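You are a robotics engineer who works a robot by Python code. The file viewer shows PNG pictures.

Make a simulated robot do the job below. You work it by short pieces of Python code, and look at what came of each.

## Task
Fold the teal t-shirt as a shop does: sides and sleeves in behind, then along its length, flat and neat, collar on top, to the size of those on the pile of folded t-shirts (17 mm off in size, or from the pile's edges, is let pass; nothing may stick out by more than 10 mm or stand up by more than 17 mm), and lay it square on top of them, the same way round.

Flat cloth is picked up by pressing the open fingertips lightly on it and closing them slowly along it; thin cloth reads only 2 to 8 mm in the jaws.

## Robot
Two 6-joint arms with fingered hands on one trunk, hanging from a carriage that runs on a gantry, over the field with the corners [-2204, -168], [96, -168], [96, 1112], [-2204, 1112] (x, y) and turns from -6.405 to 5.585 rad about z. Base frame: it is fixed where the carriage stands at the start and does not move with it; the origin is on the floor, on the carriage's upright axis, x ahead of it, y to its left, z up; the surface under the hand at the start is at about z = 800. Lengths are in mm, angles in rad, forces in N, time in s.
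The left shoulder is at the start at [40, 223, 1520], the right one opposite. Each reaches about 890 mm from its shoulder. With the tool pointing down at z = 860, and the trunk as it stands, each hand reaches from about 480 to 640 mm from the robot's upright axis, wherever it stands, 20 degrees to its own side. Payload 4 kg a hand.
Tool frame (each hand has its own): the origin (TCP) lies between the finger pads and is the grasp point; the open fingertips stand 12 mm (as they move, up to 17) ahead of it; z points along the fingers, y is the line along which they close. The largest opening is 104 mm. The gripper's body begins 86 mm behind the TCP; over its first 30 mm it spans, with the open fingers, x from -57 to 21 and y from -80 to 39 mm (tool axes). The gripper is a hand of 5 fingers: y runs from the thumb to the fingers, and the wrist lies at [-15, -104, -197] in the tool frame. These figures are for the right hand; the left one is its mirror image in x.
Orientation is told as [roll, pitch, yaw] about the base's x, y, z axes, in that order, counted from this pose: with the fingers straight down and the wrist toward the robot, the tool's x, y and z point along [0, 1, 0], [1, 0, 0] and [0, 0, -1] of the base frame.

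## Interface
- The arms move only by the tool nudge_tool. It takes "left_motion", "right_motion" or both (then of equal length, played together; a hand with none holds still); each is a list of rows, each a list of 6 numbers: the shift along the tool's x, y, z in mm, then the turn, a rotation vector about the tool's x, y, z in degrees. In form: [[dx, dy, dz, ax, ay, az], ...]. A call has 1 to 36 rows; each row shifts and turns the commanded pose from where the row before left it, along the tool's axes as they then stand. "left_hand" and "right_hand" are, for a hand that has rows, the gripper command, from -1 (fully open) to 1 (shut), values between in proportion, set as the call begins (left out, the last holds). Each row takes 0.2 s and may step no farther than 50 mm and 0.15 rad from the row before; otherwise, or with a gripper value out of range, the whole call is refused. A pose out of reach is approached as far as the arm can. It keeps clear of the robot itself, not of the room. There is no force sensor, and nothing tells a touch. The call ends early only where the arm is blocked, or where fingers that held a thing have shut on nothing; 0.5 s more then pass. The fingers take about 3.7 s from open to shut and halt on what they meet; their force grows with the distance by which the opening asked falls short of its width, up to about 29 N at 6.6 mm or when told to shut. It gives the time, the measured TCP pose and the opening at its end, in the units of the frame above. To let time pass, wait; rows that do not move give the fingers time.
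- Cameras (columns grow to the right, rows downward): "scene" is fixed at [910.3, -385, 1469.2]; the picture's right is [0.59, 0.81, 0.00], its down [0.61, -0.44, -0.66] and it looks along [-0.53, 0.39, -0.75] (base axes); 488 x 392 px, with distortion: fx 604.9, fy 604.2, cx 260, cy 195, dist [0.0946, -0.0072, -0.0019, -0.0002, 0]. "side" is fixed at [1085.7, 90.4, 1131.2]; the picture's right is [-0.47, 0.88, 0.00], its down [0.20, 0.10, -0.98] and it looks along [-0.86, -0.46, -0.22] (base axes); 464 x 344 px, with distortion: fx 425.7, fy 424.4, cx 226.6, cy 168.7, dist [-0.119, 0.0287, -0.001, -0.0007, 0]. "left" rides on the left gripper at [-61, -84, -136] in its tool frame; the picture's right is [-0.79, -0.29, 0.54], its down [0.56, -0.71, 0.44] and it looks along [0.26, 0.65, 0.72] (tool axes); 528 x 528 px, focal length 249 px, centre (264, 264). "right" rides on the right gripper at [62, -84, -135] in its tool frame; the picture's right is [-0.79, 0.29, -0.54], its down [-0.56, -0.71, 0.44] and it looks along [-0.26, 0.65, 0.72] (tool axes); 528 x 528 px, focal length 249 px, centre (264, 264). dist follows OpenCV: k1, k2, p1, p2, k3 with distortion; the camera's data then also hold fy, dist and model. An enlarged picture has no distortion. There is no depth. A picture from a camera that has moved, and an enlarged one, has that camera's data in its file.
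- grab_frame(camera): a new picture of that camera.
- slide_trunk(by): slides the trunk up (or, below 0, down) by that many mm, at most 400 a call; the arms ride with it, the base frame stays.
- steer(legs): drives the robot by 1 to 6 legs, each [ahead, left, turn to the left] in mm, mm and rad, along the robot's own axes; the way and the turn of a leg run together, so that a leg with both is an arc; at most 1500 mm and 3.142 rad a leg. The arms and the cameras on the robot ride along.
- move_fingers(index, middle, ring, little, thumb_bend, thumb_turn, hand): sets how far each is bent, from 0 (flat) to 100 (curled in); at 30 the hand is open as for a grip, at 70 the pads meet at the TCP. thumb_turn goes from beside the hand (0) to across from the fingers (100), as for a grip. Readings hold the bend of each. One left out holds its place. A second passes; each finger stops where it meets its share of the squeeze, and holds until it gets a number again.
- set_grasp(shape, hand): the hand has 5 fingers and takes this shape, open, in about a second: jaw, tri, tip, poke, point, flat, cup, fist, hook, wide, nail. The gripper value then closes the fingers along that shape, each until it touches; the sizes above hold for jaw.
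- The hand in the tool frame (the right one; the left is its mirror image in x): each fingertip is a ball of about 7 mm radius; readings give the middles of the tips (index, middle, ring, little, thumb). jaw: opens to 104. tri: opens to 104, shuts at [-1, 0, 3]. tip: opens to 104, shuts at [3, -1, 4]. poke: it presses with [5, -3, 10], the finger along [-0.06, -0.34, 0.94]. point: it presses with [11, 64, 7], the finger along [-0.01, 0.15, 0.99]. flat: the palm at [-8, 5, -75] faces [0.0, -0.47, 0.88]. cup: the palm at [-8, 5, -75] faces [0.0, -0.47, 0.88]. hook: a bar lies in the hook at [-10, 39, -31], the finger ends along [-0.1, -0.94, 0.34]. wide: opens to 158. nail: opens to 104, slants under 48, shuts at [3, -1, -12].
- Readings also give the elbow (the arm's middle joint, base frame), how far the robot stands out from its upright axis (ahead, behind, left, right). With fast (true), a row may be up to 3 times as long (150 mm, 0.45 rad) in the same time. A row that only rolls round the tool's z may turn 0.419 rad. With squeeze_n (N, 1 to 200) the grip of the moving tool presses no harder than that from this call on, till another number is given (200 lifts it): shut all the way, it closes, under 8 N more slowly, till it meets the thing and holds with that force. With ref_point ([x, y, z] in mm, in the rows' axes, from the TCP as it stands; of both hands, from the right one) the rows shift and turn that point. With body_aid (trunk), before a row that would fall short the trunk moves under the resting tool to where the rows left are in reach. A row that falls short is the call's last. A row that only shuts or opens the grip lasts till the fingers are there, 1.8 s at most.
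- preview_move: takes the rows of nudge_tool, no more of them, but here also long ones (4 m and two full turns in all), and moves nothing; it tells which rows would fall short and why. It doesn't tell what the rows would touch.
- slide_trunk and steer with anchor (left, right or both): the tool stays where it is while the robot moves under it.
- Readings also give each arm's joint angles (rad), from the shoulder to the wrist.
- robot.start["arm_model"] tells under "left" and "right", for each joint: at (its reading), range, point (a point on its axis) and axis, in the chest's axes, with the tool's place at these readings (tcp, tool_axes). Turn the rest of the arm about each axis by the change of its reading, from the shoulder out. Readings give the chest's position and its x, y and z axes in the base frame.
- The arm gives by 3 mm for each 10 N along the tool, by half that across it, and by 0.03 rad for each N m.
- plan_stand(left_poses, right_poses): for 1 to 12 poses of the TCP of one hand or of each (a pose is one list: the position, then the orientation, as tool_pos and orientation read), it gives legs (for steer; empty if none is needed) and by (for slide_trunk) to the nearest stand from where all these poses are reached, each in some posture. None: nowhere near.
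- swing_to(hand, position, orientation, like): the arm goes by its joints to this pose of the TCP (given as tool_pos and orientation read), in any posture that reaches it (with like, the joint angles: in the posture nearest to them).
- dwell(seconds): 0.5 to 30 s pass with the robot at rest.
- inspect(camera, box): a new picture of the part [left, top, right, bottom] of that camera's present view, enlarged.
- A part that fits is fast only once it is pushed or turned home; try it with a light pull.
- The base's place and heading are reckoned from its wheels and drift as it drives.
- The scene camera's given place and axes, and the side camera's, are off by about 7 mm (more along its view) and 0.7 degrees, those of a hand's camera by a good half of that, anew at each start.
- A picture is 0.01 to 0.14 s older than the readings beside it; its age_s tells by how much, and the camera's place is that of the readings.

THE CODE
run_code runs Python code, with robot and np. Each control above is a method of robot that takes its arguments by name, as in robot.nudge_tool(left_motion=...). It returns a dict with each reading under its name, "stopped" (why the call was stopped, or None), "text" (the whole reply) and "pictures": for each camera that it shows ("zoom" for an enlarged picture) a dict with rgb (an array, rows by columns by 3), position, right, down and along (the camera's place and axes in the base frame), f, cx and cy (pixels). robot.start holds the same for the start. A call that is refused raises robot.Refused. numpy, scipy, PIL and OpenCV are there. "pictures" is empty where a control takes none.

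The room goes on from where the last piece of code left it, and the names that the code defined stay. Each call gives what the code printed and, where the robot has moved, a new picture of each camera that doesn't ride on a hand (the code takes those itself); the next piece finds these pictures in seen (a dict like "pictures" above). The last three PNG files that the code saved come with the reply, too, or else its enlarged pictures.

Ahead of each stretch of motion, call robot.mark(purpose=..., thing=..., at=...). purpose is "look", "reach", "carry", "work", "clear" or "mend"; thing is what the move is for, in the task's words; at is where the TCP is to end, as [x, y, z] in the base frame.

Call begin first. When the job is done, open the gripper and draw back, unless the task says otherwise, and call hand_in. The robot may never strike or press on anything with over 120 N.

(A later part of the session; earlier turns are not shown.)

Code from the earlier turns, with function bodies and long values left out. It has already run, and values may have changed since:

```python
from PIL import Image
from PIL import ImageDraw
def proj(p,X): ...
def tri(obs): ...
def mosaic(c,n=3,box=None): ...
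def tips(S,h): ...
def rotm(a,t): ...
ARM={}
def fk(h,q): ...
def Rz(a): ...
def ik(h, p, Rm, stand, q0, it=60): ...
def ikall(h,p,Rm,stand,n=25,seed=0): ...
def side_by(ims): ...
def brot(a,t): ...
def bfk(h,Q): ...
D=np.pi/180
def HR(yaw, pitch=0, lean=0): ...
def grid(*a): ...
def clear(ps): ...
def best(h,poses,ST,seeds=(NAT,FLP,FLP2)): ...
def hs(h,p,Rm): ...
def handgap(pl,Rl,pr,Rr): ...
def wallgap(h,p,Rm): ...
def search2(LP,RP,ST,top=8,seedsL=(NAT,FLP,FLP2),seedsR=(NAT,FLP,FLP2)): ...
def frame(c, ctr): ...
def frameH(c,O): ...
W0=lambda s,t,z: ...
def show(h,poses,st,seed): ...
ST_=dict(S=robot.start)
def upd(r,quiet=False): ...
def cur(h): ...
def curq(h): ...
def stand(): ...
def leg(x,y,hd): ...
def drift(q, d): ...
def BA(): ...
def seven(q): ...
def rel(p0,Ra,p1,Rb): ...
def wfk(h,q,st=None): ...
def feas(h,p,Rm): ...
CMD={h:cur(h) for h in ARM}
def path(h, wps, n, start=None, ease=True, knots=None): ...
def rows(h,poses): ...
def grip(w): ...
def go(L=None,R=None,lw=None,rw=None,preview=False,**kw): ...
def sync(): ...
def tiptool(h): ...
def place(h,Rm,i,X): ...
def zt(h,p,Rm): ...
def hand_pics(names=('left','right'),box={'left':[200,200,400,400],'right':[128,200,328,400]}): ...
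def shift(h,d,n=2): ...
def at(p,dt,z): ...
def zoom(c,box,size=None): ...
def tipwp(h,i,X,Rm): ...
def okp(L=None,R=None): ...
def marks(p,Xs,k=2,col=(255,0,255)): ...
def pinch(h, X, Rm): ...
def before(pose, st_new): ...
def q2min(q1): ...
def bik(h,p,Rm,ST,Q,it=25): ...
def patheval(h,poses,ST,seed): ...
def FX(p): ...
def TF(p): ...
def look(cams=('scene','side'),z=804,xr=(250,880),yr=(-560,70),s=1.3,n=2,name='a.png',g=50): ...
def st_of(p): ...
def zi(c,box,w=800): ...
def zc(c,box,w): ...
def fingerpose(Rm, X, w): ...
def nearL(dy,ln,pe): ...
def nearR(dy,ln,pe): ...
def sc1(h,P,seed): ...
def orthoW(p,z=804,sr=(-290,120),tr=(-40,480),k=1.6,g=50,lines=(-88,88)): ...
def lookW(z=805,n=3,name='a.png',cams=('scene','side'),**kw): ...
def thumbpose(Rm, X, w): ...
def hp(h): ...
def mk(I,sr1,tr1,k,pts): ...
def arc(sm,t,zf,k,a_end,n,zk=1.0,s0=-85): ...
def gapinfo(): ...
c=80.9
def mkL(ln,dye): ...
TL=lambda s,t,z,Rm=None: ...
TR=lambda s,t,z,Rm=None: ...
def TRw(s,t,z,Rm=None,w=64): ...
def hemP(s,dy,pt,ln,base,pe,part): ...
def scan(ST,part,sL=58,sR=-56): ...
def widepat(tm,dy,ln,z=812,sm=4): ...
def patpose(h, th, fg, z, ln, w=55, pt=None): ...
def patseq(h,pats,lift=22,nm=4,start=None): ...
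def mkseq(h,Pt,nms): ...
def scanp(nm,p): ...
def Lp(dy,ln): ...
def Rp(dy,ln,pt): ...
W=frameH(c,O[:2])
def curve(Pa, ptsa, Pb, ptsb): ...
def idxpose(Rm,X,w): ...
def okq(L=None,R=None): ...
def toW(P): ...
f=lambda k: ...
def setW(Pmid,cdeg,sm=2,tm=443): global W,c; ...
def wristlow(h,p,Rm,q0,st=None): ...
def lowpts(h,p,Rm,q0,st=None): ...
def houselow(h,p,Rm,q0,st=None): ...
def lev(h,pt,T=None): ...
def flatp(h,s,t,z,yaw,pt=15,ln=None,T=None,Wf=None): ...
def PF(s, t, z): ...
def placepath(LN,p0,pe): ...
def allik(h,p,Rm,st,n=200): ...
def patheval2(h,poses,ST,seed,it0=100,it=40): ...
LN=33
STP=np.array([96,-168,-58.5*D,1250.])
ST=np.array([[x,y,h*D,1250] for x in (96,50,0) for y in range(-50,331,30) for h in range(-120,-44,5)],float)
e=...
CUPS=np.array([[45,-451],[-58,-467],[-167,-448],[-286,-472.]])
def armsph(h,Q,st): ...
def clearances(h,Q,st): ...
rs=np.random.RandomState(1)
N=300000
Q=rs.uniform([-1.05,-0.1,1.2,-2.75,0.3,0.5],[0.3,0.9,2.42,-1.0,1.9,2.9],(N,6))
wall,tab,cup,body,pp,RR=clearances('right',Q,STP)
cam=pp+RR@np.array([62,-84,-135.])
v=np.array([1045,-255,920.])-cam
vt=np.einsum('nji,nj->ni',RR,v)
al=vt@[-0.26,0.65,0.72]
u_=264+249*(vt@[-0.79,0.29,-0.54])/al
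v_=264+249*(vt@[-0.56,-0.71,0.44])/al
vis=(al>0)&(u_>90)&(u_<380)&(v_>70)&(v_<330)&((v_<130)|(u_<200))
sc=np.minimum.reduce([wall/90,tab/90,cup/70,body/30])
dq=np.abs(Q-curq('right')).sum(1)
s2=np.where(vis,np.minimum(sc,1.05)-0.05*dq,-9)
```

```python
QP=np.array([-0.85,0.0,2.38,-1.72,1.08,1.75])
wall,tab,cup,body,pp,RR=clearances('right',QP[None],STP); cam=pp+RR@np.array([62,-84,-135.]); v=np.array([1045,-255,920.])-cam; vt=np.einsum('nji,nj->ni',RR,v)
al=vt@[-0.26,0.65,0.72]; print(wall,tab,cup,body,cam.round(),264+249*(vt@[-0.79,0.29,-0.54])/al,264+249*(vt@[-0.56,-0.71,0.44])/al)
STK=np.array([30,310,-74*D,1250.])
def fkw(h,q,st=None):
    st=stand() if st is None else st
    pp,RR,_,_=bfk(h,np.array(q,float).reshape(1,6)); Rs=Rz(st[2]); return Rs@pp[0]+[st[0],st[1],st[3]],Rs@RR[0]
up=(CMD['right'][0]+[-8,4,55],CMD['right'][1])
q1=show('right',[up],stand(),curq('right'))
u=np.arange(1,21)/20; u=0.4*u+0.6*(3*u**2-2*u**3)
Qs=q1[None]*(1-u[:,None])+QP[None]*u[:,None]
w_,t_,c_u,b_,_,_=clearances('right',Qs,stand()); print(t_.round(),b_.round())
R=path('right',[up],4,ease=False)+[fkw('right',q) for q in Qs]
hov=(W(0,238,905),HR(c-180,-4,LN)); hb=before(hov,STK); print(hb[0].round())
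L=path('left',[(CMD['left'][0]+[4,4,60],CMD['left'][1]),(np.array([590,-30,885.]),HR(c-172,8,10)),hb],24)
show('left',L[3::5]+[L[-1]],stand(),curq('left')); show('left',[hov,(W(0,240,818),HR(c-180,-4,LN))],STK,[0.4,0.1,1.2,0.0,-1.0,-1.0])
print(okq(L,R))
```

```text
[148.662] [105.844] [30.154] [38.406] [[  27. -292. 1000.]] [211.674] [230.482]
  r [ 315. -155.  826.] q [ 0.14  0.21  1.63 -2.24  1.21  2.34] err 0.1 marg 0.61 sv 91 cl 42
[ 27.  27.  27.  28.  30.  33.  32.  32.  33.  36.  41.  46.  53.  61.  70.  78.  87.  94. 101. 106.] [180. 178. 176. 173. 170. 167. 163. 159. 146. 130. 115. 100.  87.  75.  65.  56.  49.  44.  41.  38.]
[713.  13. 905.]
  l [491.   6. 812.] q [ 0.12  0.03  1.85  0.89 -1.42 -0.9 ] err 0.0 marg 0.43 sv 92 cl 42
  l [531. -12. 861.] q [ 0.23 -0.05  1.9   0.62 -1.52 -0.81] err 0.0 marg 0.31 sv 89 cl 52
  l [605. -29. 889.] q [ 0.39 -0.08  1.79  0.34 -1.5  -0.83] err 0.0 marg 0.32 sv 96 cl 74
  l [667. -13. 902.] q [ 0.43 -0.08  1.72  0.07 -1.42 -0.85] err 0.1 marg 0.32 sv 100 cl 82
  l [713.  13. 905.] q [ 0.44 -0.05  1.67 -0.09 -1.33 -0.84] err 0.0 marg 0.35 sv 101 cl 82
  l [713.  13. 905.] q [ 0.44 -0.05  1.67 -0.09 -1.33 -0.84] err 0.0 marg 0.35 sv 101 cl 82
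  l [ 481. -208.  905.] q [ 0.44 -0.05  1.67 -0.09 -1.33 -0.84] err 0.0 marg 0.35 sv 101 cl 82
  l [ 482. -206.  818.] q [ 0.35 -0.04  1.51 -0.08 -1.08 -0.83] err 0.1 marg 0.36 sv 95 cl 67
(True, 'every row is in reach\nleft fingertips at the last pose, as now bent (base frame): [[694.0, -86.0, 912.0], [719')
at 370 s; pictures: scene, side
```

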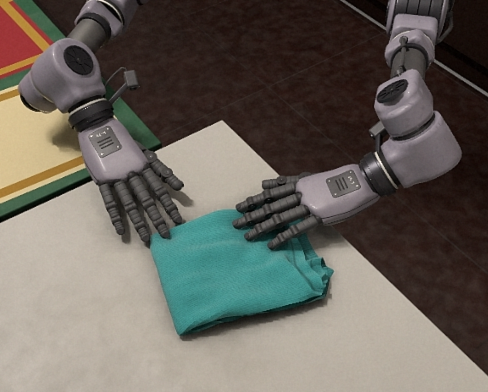

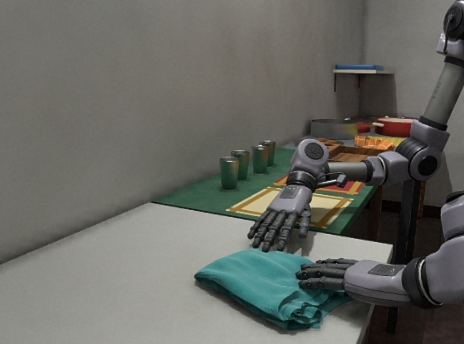

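```python
QP=np.array([-1.02,-0.04,2.38,-1.55,1.05,1.55])
wall,tab,cup,body,pp,RR=clearances('right',QP[None],STP); cam=pp+RR@np.array([62,-84,-135.]); v=np.array([1045,-255,920.])-cam; vt=np.einsum('nji,nj->ni',RR,v)
al=vt@[-0.26,0.65,0.72]; print(wall,tab,cup,body,cam.round(),264+249*(vt@[-0.79,0.29,-0.54])/al,264+249*(vt@[-0.56,-0.71,0.44])/al)
U=np.tile(u[:,None],(1,6)); U[:,2]=1-(1-u)**1.5
Qs=q1[None]*(1-U)+QP[None]*U
w_,t_,c_u,b_,_,_=clearances('right',Qs,stand()); print(t_.round(),b_.round())
R=path('right',[up],4,ease=False)+[fkw('right',q) for q in Qs]
if cup[0]>45 and okp(L,R):
    robot.mark(purpose='clear',thing='teal t-shirt, after pressing',at=list(map(float,L[-1][0])))
    go(L,R)
    kw=dict(sr=(-130,130),tr=(170,480),k=2.6,g=20,lines=())
    A=zc('scene',[130,170,360,360],1000); B=zc('side',[180,225,380,344],1000)
    side_by([orthoW(A,818,**kw),orthoW(TF(mosaic('left',2)),818,**kw)]).save('a.png')
    side_by([Image.fromarray(A['rgb']),Image.fromarray(B['rgb'])]).save('b.png')
```

```text
[168.835] [101.62] [59.279] [33.463] [[   7. -264. 1000.]] [195.215] [245.663]
[ 30.  33.  38.  40.  37.  36.  36.  38.  42.  47.  54.  62.  72.  82.  92.  96.  99. 100. 101. 102.] [180. 178. 175. 172. 168. 164. 155. 136. 119. 102.  88.  76.  66.  59.  53.  49.  46.  40.  36.  33.]
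t 375.8 stopped None base [88.8, 304.5, -0.874] chest [90.7, 304.5, 1250.0] hd -50.12
  left [712.4, 13.2, 905.5] [ 33.1   3.8 -85.3] w 0.0 q [ 0.44 -0.06  1.67 -0.09 -1.33 -0.84]
  right [180.3, 161.2, 965.0] [ 15.8 -47.8  -4.3] w 96.0 q [-1.02 -0.04  2.38 -1.56  1.05  1.56]
   left meas-cmd [-0.7 -0.   0.5] [-0.2 -0.1  0.2] tips [[693.9, -85.2, 911.2], [719.1, -93.6, 919.6], [736.7, -84.6, 938.2], [658.5, -48.3, 919.5]]
   right meas-cmd [ 0.3 -0.1  1. ] [ 0.1  0.1 -0.2] tips [[224.4, 165.9, 1054.1], [238.7, 142.3, 1053.2], [232.7, 117.3, 1044.9], [178.9, 186.5, 1045.5]]
at 376 s; pictures: scene, side, a.png, b.png
```

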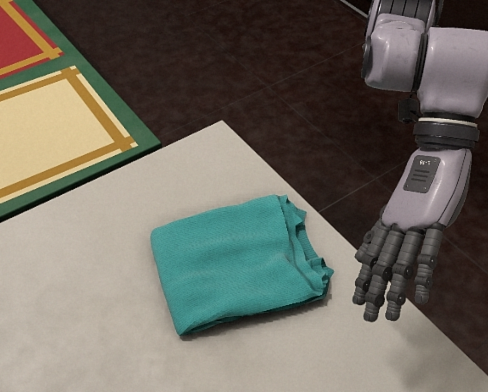

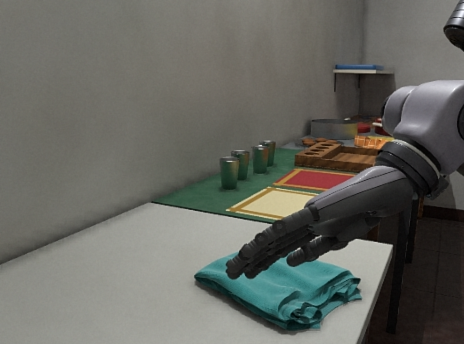

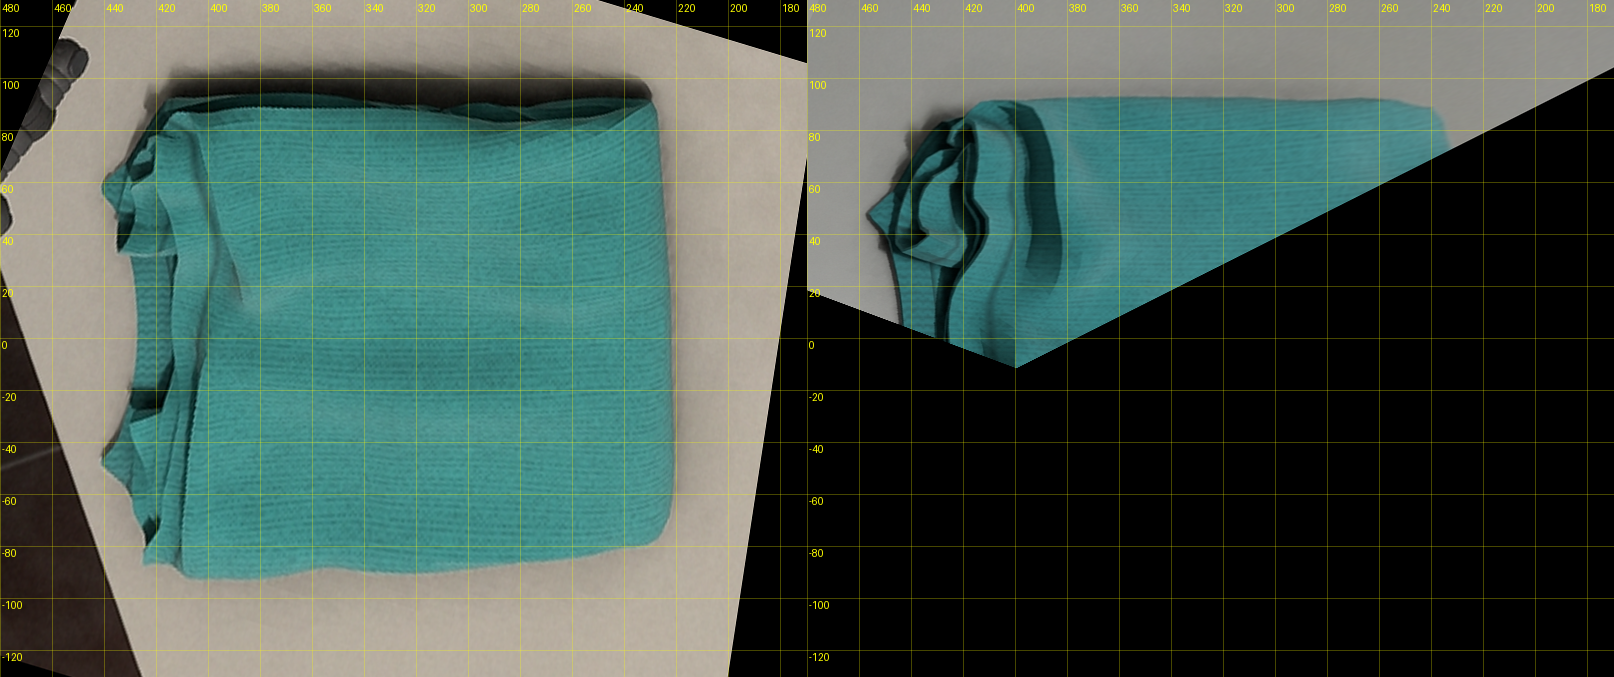

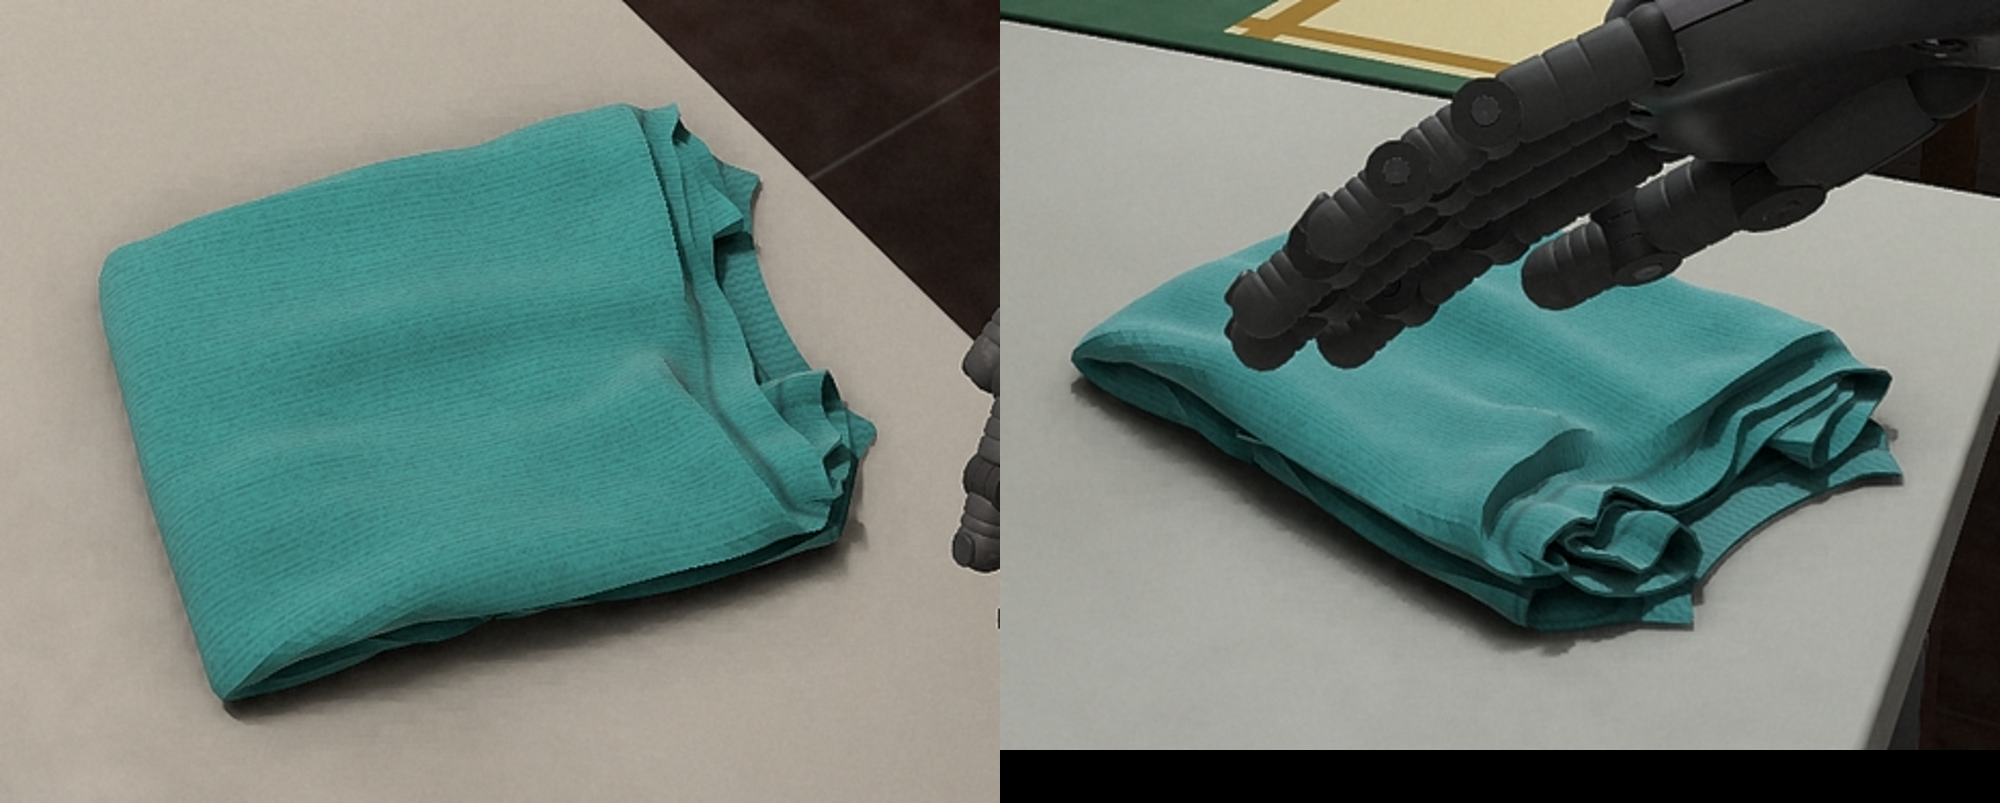

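```python
print(stand()/[1,1,D,1]); 
for h in ARM: print(h,cur(h)[0].round(1),curq(h))
A=zc('scene',[280,230,345,305],900); B=zc('side',[265,280,335,340],1000)
side_by([Image.fromarray(A['rgb']),Image.fromarray(B['rgb'])]).save('a.png')
```

```text
[  90.7   304.5   -50.12 1250.  ]
left [712.4  13.2 905.5] [ 0.436 -0.058  1.674 -0.093 -1.326 -0.841]
right [180.3 161.2 965. ] [-1.019 -0.044  2.384 -1.557  1.049  1.557]
at 376 s; pictures: a.png
```

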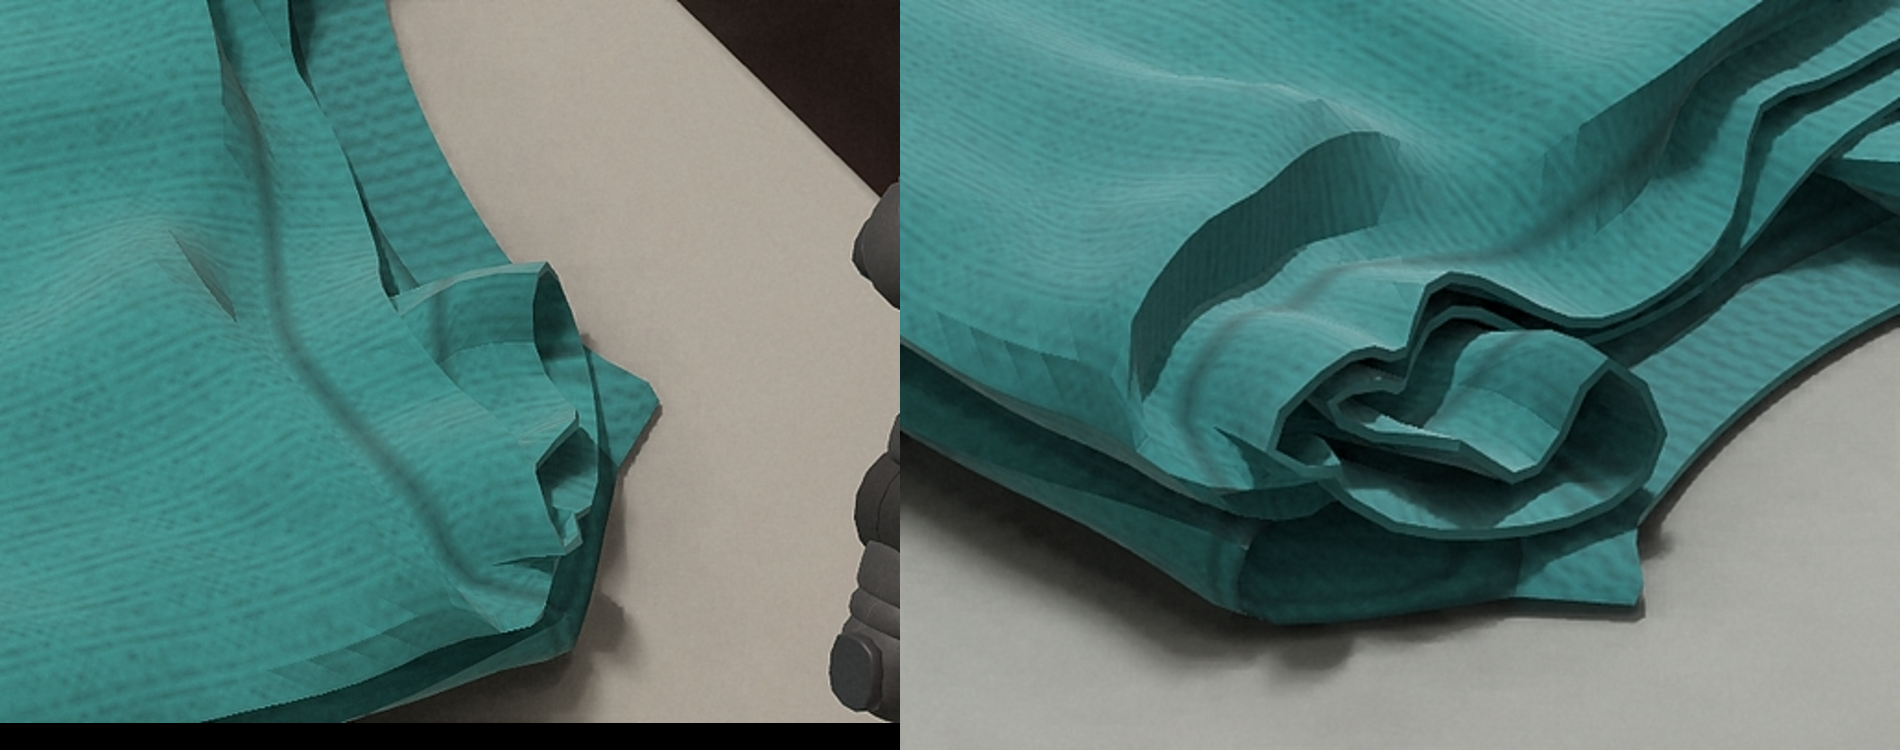

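```python
for nm,a,b in (('collar tip',(660,405),(1640,601)),('flap loop top',(547,264),(1612,362)),('hem peak',(440,352),(1452,275)),('hem 2',(520,440),(1370,350)),('shoulder',(572,650),(1275,622))):
    o=tri([(A,*a),(B,b[0]-900,b[1])]); X=o[0] if isinstance(o,tuple) else o
    print(nm,toW(X).round(1),o[1] if isinstance(o,tuple) else '')
```

```text
collar tip [ 49.6 446.6 802.6] [0.4 0.4]
flap loop top [ 35.9 433.3 820.8] [0.8 0.8]
hem peak [ 44.8 414.7 824.9] [2.3 2.3]
hem 2 [ 63.4 418.8 826. ] [0.8 0.8]
shoulder [ 81.9 421.3 801.8] [1.1 1.1]
at 376 s; pictures: none, as the robot has not moved
```

```python
robot.mark(purpose='reach',thing='fold edge of the folded teal t-shirt',at=list(map(float,W(0,238,905))))
r=upd(robot.set_grasp(shape='jaw',hand='left'),quiet=True)
lg=leg(STK[0],STK[1],STK[2]/D); print(lg)
r=upd(robot.steer(legs=[lg])); sync()
print(toW(cur('left')[0]).round(1),np.round(tiptool('left'),1).tolist())
A=zc('scene',[100,100,380,360],1000); Ml=TF(mosaic('left',2))
kw=dict(sr=(-130,130),tr=(170,480),k=2.6,g=20,lines=())
side_by([orthoW(A,812,**kw),orthoW(Ml,812,**kw)]).save('a.png')
def drawtips(p,h='left',name=None):
    im=Image.fromarray(p['rgb']); d=ImageDraw.Draw(im)
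    for X in tips(ST_['S'],h):
        u_,v_=proj(p,X); r_=7*p['f']/np.dot(X-p['position'],p['along']); d.ellipse([u_-r_,v_-r_,u_+r_,v_+r_],outline='red')
    return im
X=tips(ST_['S'],'left').mean(0); 
def around(cn,X,hw,w):
    p=TF(dict(robot.grab_frame(camera=cn)['pictures'][cn],cam=cn)); u_,v_=proj(p,X); H_,W_=p['rgb'].shape[:2]
    u_=np.clip(u_,hw,W_-hw); v_=np.clip(v_,hw,H_-hw)
    return zc(cn,[int(u_-hw),int(v_-hw),int(u_+hw),int(v_+hw)],w)
side_by([drawtips(around('scene',X,65,900)),drawtips(around('side',X,50,900))]).save('b.png')
```

```text
[-33.63652092048683, -51.59695231389823, -0.41679154617481395]
t 378.6 stopped None base [29.9, 308.3, -1.288] chest [29.9, 309.3, 1250.0] hd -73.92
  left [481.0, -208.3, 905.5] [  33.1    3.8 -109.1] w 97.0 q [ 0.44 -0.06  1.67 -0.09 -1.32 -0.84]
  right [54.1, 142.0, 964.7] [ 15.8 -47.8 -28.1] w 96.0 q [-1.02 -0.04  2.38 -1.56  1.05  1.56]
[  0.1 237.6 905.5] [[-10.9, 58.4, 3.0], [9.4, 59.1, 4.0], [32.1, 59.8, -0.2], [55.2, 55.0, -18.2], [-0.3, -59.9, 1.7]]
at 381 s; pictures: scene, side, a.png, b.png
```

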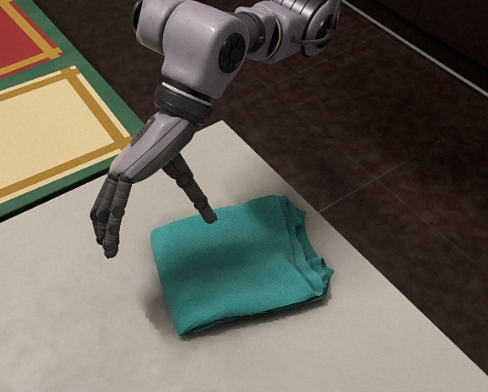

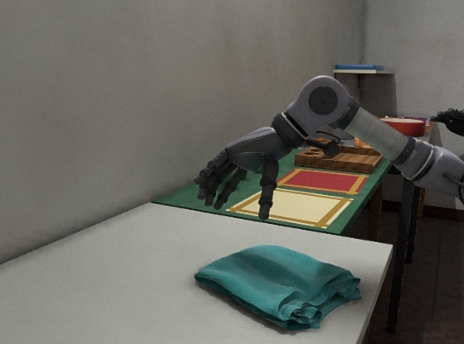

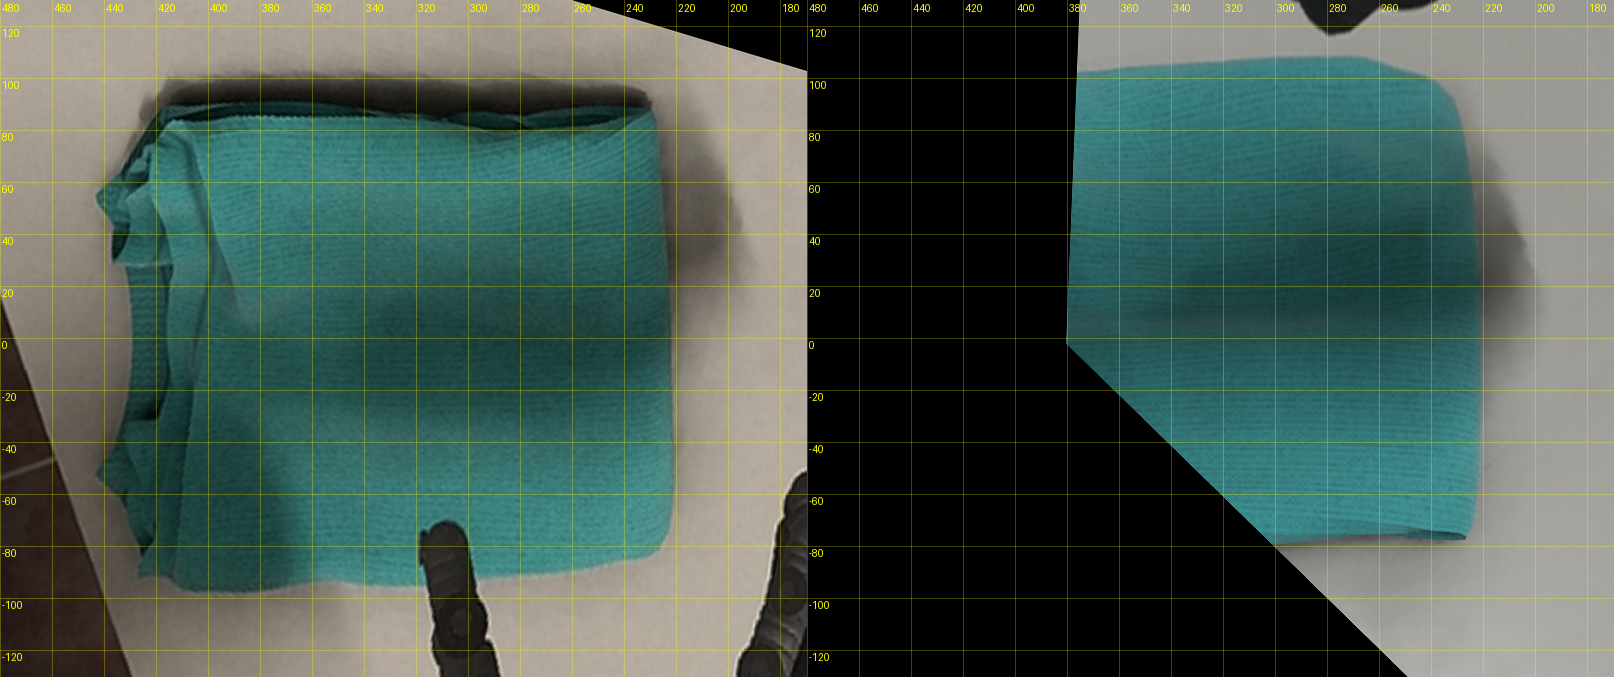

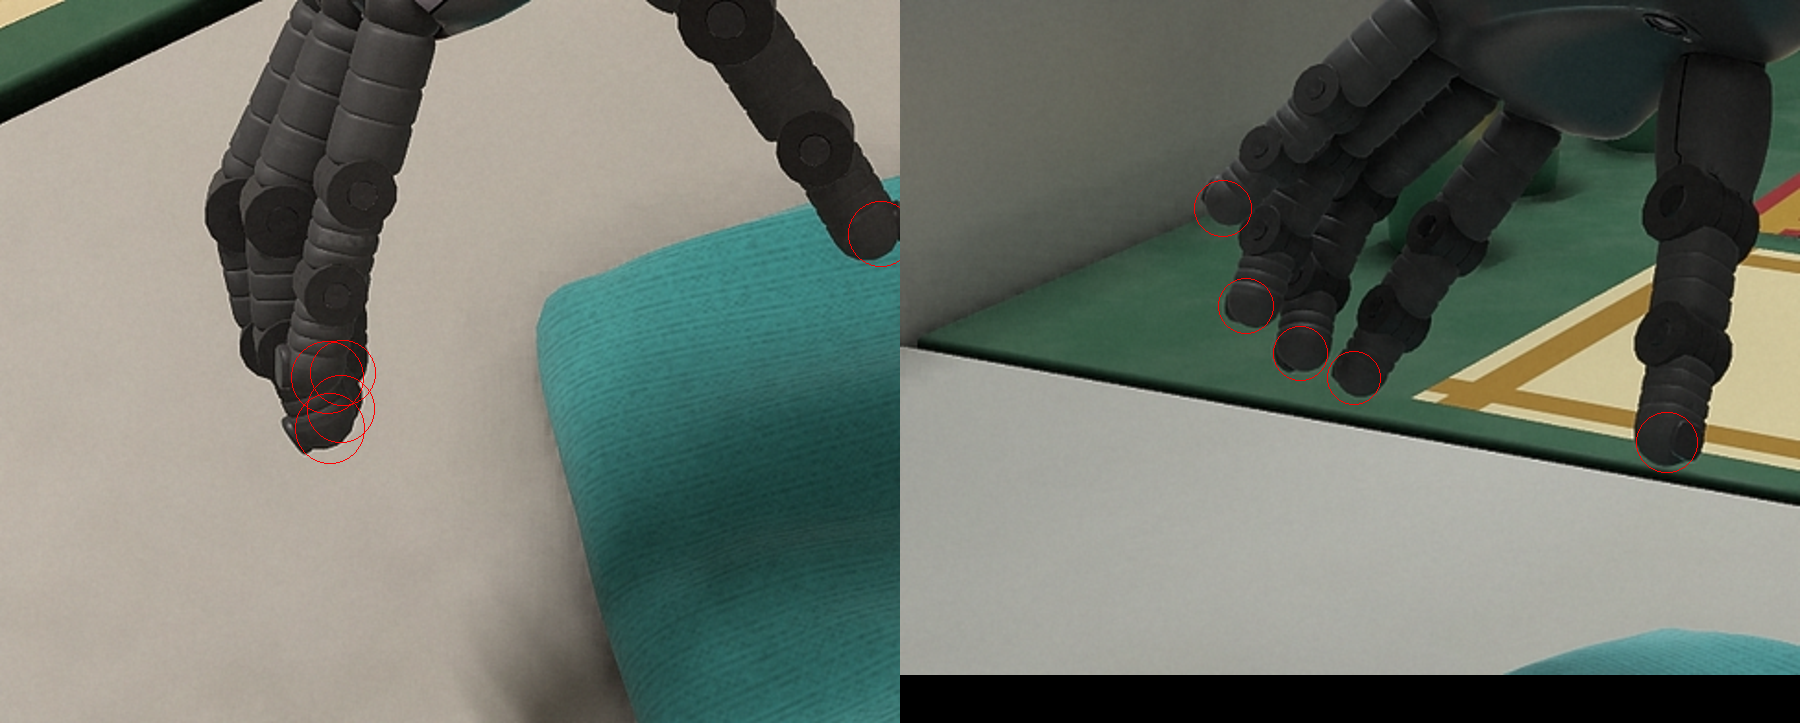

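```python
Rk=HR(c-180,2,LN); w0=34
Pk=thumbpose(Rk,W(1.5,251,811.3),w0)[0]; print(toW(Pk).round(1))
L=path('left',[(Pk+[0,0,42],Rk),(Pk+[0,0,14],Rk),(Pk,Rk)],17,knots=[0,.5,.78,1])
if okp(L):
    robot.mark(purpose='reach',thing='fold edge of the folded teal t-shirt',at=list(map(float,Pk)))
    go(L,lw=w0); print(toW(tips(ST_['S'],'left')).round(1).tolist())
    X=Pk
    side_by([Image.fromarray(around('scene',X,60,900)['rgb']),Image.fromarray(around('side',X,45,900)['rgb'])]).save('a.png')
    Image.fromarray(zc('left',[180,200,400,420],900)['rgb']).save('b.png')
```

```text
[ -0.  226.1 814.5]
t 386.6 stopped None base [29.7, 308.3, -1.288] chest [30.0, 309.2, 1250.0] hd -73.94
  left [476.8, -219.8, 815.5] [  33.3   -1.8 -109.5] w 34.9 q [ 0.33 -0.04  1.5  -0.04 -0.97 -0.81]
  right [54.2, 141.8, 964.7] [ 15.8 -47.8 -28.1] w 96.0 q [-1.02 -0.04  2.38 -1.56  1.05  1.56]
   left meas-cmd [-0.3 -0.7  1. ] [ 0.1 -0.3 -0.1] tips [[464.5, -241.0, 808.6], [478.0, -245.3, 818.3], [491.0, -249.9, 832.0], [487.7, -196.8, 813.2]]
[[-4.7, 201.3, 808.6], [9.5, 201.7, 818.3], [23.3, 201.7, 832.0], [32.8, 201.5, 852.5], [2.5, 250.7, 813.2]]
at 387 s; pictures: scene, side, a.png, b.png
```

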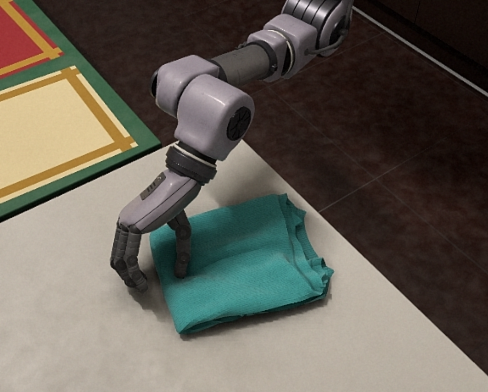

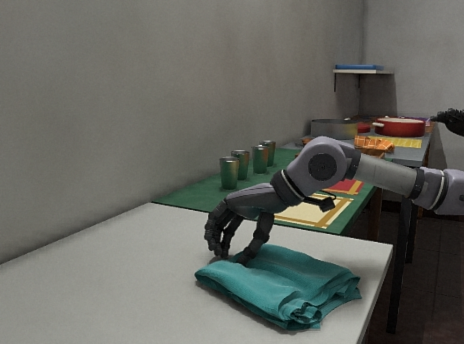

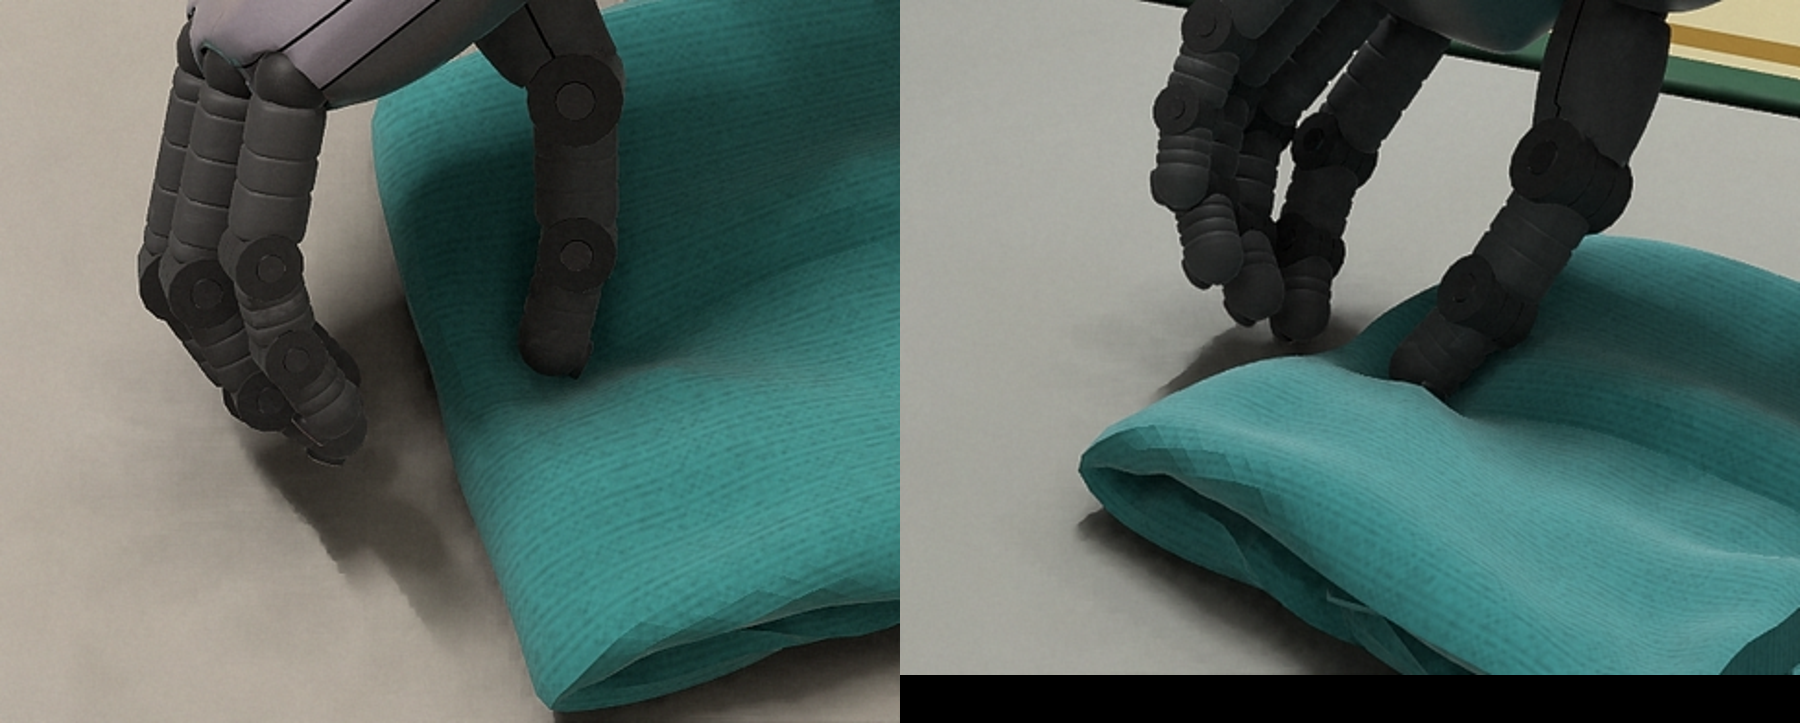

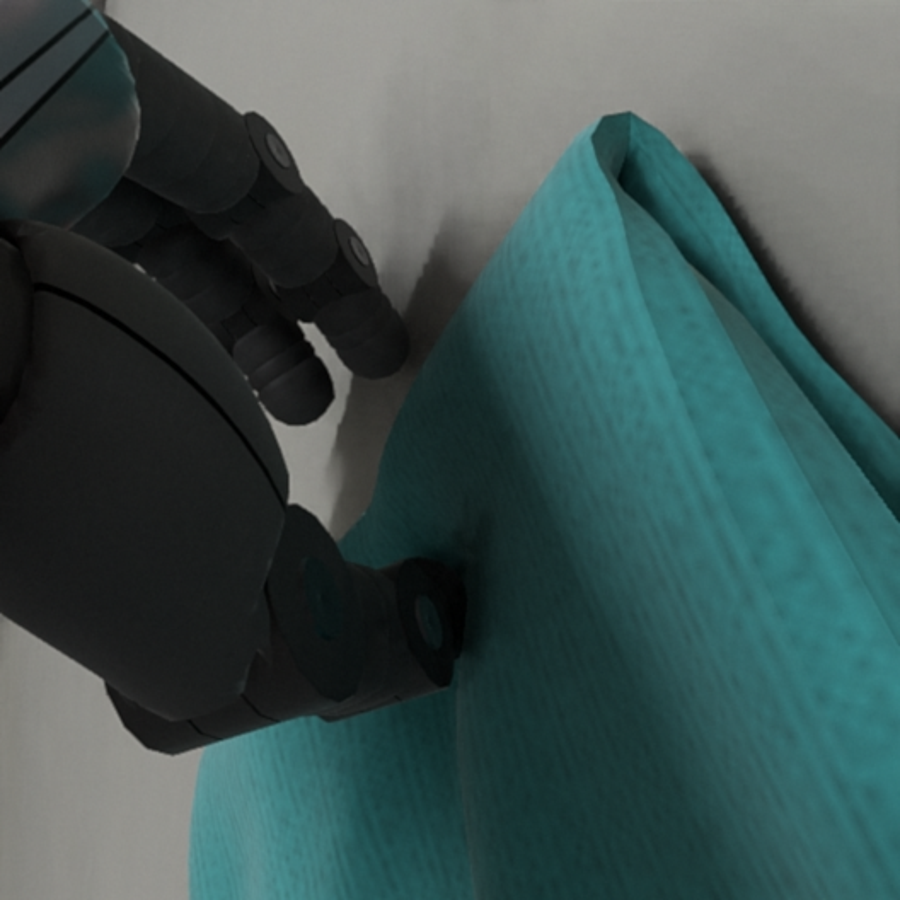

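```python
et=W(0,1,0)-W(0,0,0)
L=[(Pk+et*k+[0,0,-0.5],Rk) for k in (3.5,7,10,12.5,14.5,15.5,15.5,15.5,15.5,15.5,15.5)]
robot.mark(purpose='work',thing='fold edge of the folded teal t-shirt, pinched',at=list(map(float,L[-1][0])))
go(L,lw=0); gapinfo(); print(toW(tips(ST_['S'],'left')).round(1).tolist())
side_by([Image.fromarray(around('scene',Pk,60,900)['rgb']),Image.fromarray(around('side',Pk,45,900)['rgb'])]).save('a.png')
Image.fromarray(zc('left',[180,200,400,420],900)['rgb']).save('b.png')
```

```text
t 389.0 stopped None base [29.7, 308.3, -1.288] chest [30.2, 309.1, 1250.0] hd -73.94
  left [482.5, -205.6, 815.3] [  33.3   -1.9 -109.6] w 0.0 q [ 0.3  -0.02  1.55 -0.01 -0.98 -0.81]
  right [54.4, 141.6, 964.8] [ 15.8 -47.8 -28.1] w 96.0 q [-1.02 -0.04  2.38 -1.56  1.05  1.56]
   left meas-cmd [ 0.3 -1.1  1.3] [ 0.  -0.3 -0.2] tips [[479.4, -209.7, 807.8], [491.7, -207.3, 818.8], [503.7, -212.4, 830.2], [487.9, -199.7, 814.1]]
left thumb-index 14.6 thumb-middle 9.6 0.0
right thumb-index 50.6 thumb-middle 74.8 96.0
[[-1.0, 235.7, 807.8], [9.8, 242.1, 818.8], [22.8, 241.3, 830.2], [29.0, 240.2, 849.2], [3.7, 248.0, 814.1]]
at 389 s; pictures: scene, side, a.png, b.png
```

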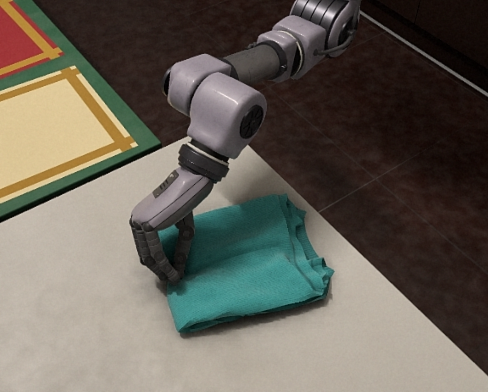

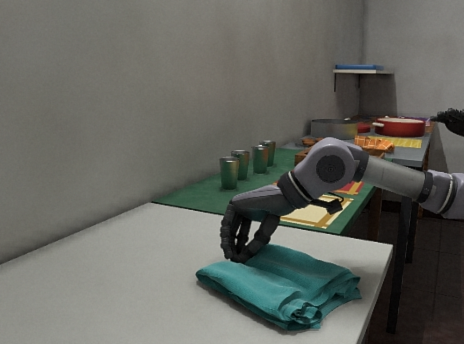

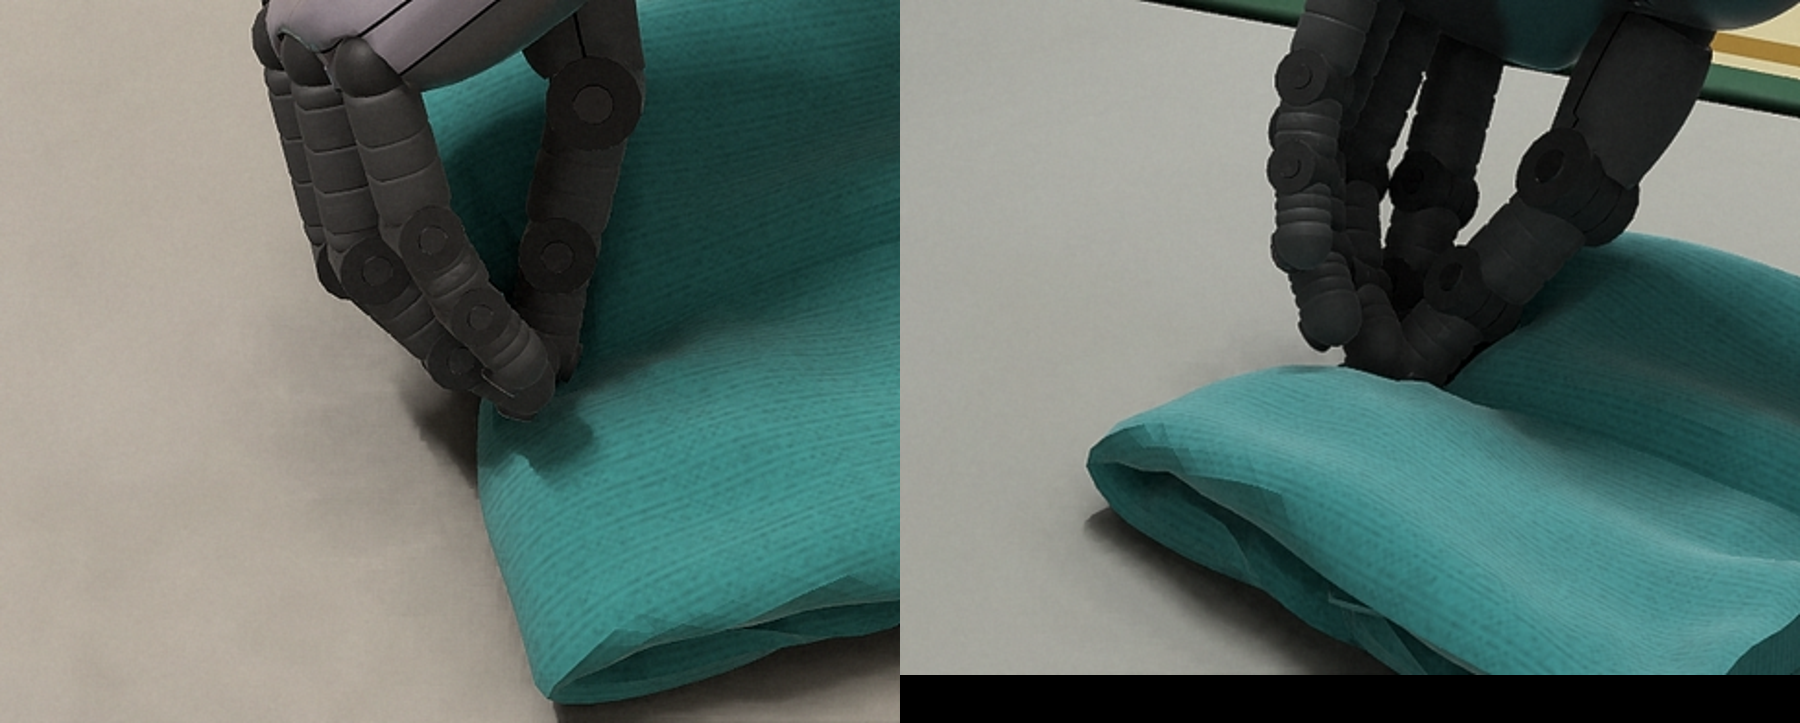

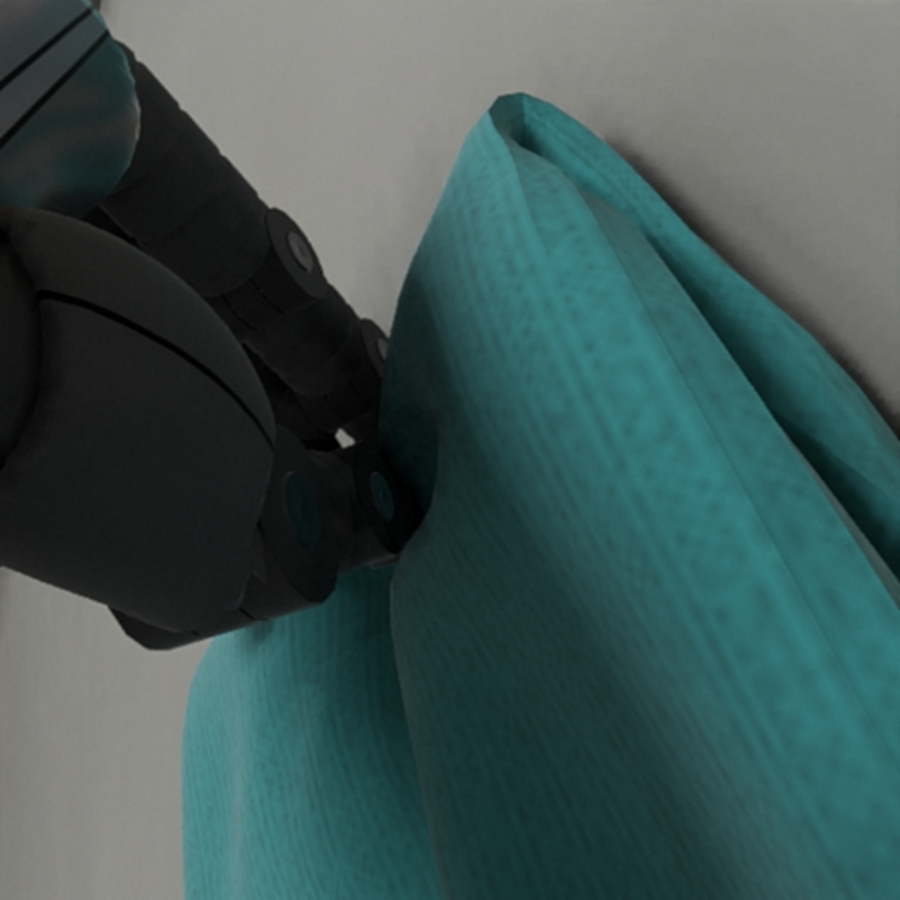

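```python
X=W(2,240,812)
side_by([Image.fromarray(around('scene',X,30,900)['rgb']),Image.fromarray(around('left',X,42,900)['rgb'])]).save('a.png')
pr=hp('right'); print(proj(TF(pr),X))
side_by([Image.fromarray(pr['rgb']).resize((900,900)),Image.fromarray(around('right',X,42,900)['rgb'])]).save('b.png')
print(ST_['S']['left_bend'],tiptool('left').round(1).tolist())
```

```text
[267.66  327.173]
[67.0, 73.0, 72.0, 72.0, 71.0, 100.0] [[-5.5, 4.7, 5.5], [9.6, -1.4, 2.1], [26.8, -0.2, -0.3], [42.3, 1.5, -12.7], [2.1, -7.4, 2.5]]
at 389 s; pictures: a.png, b.png
```

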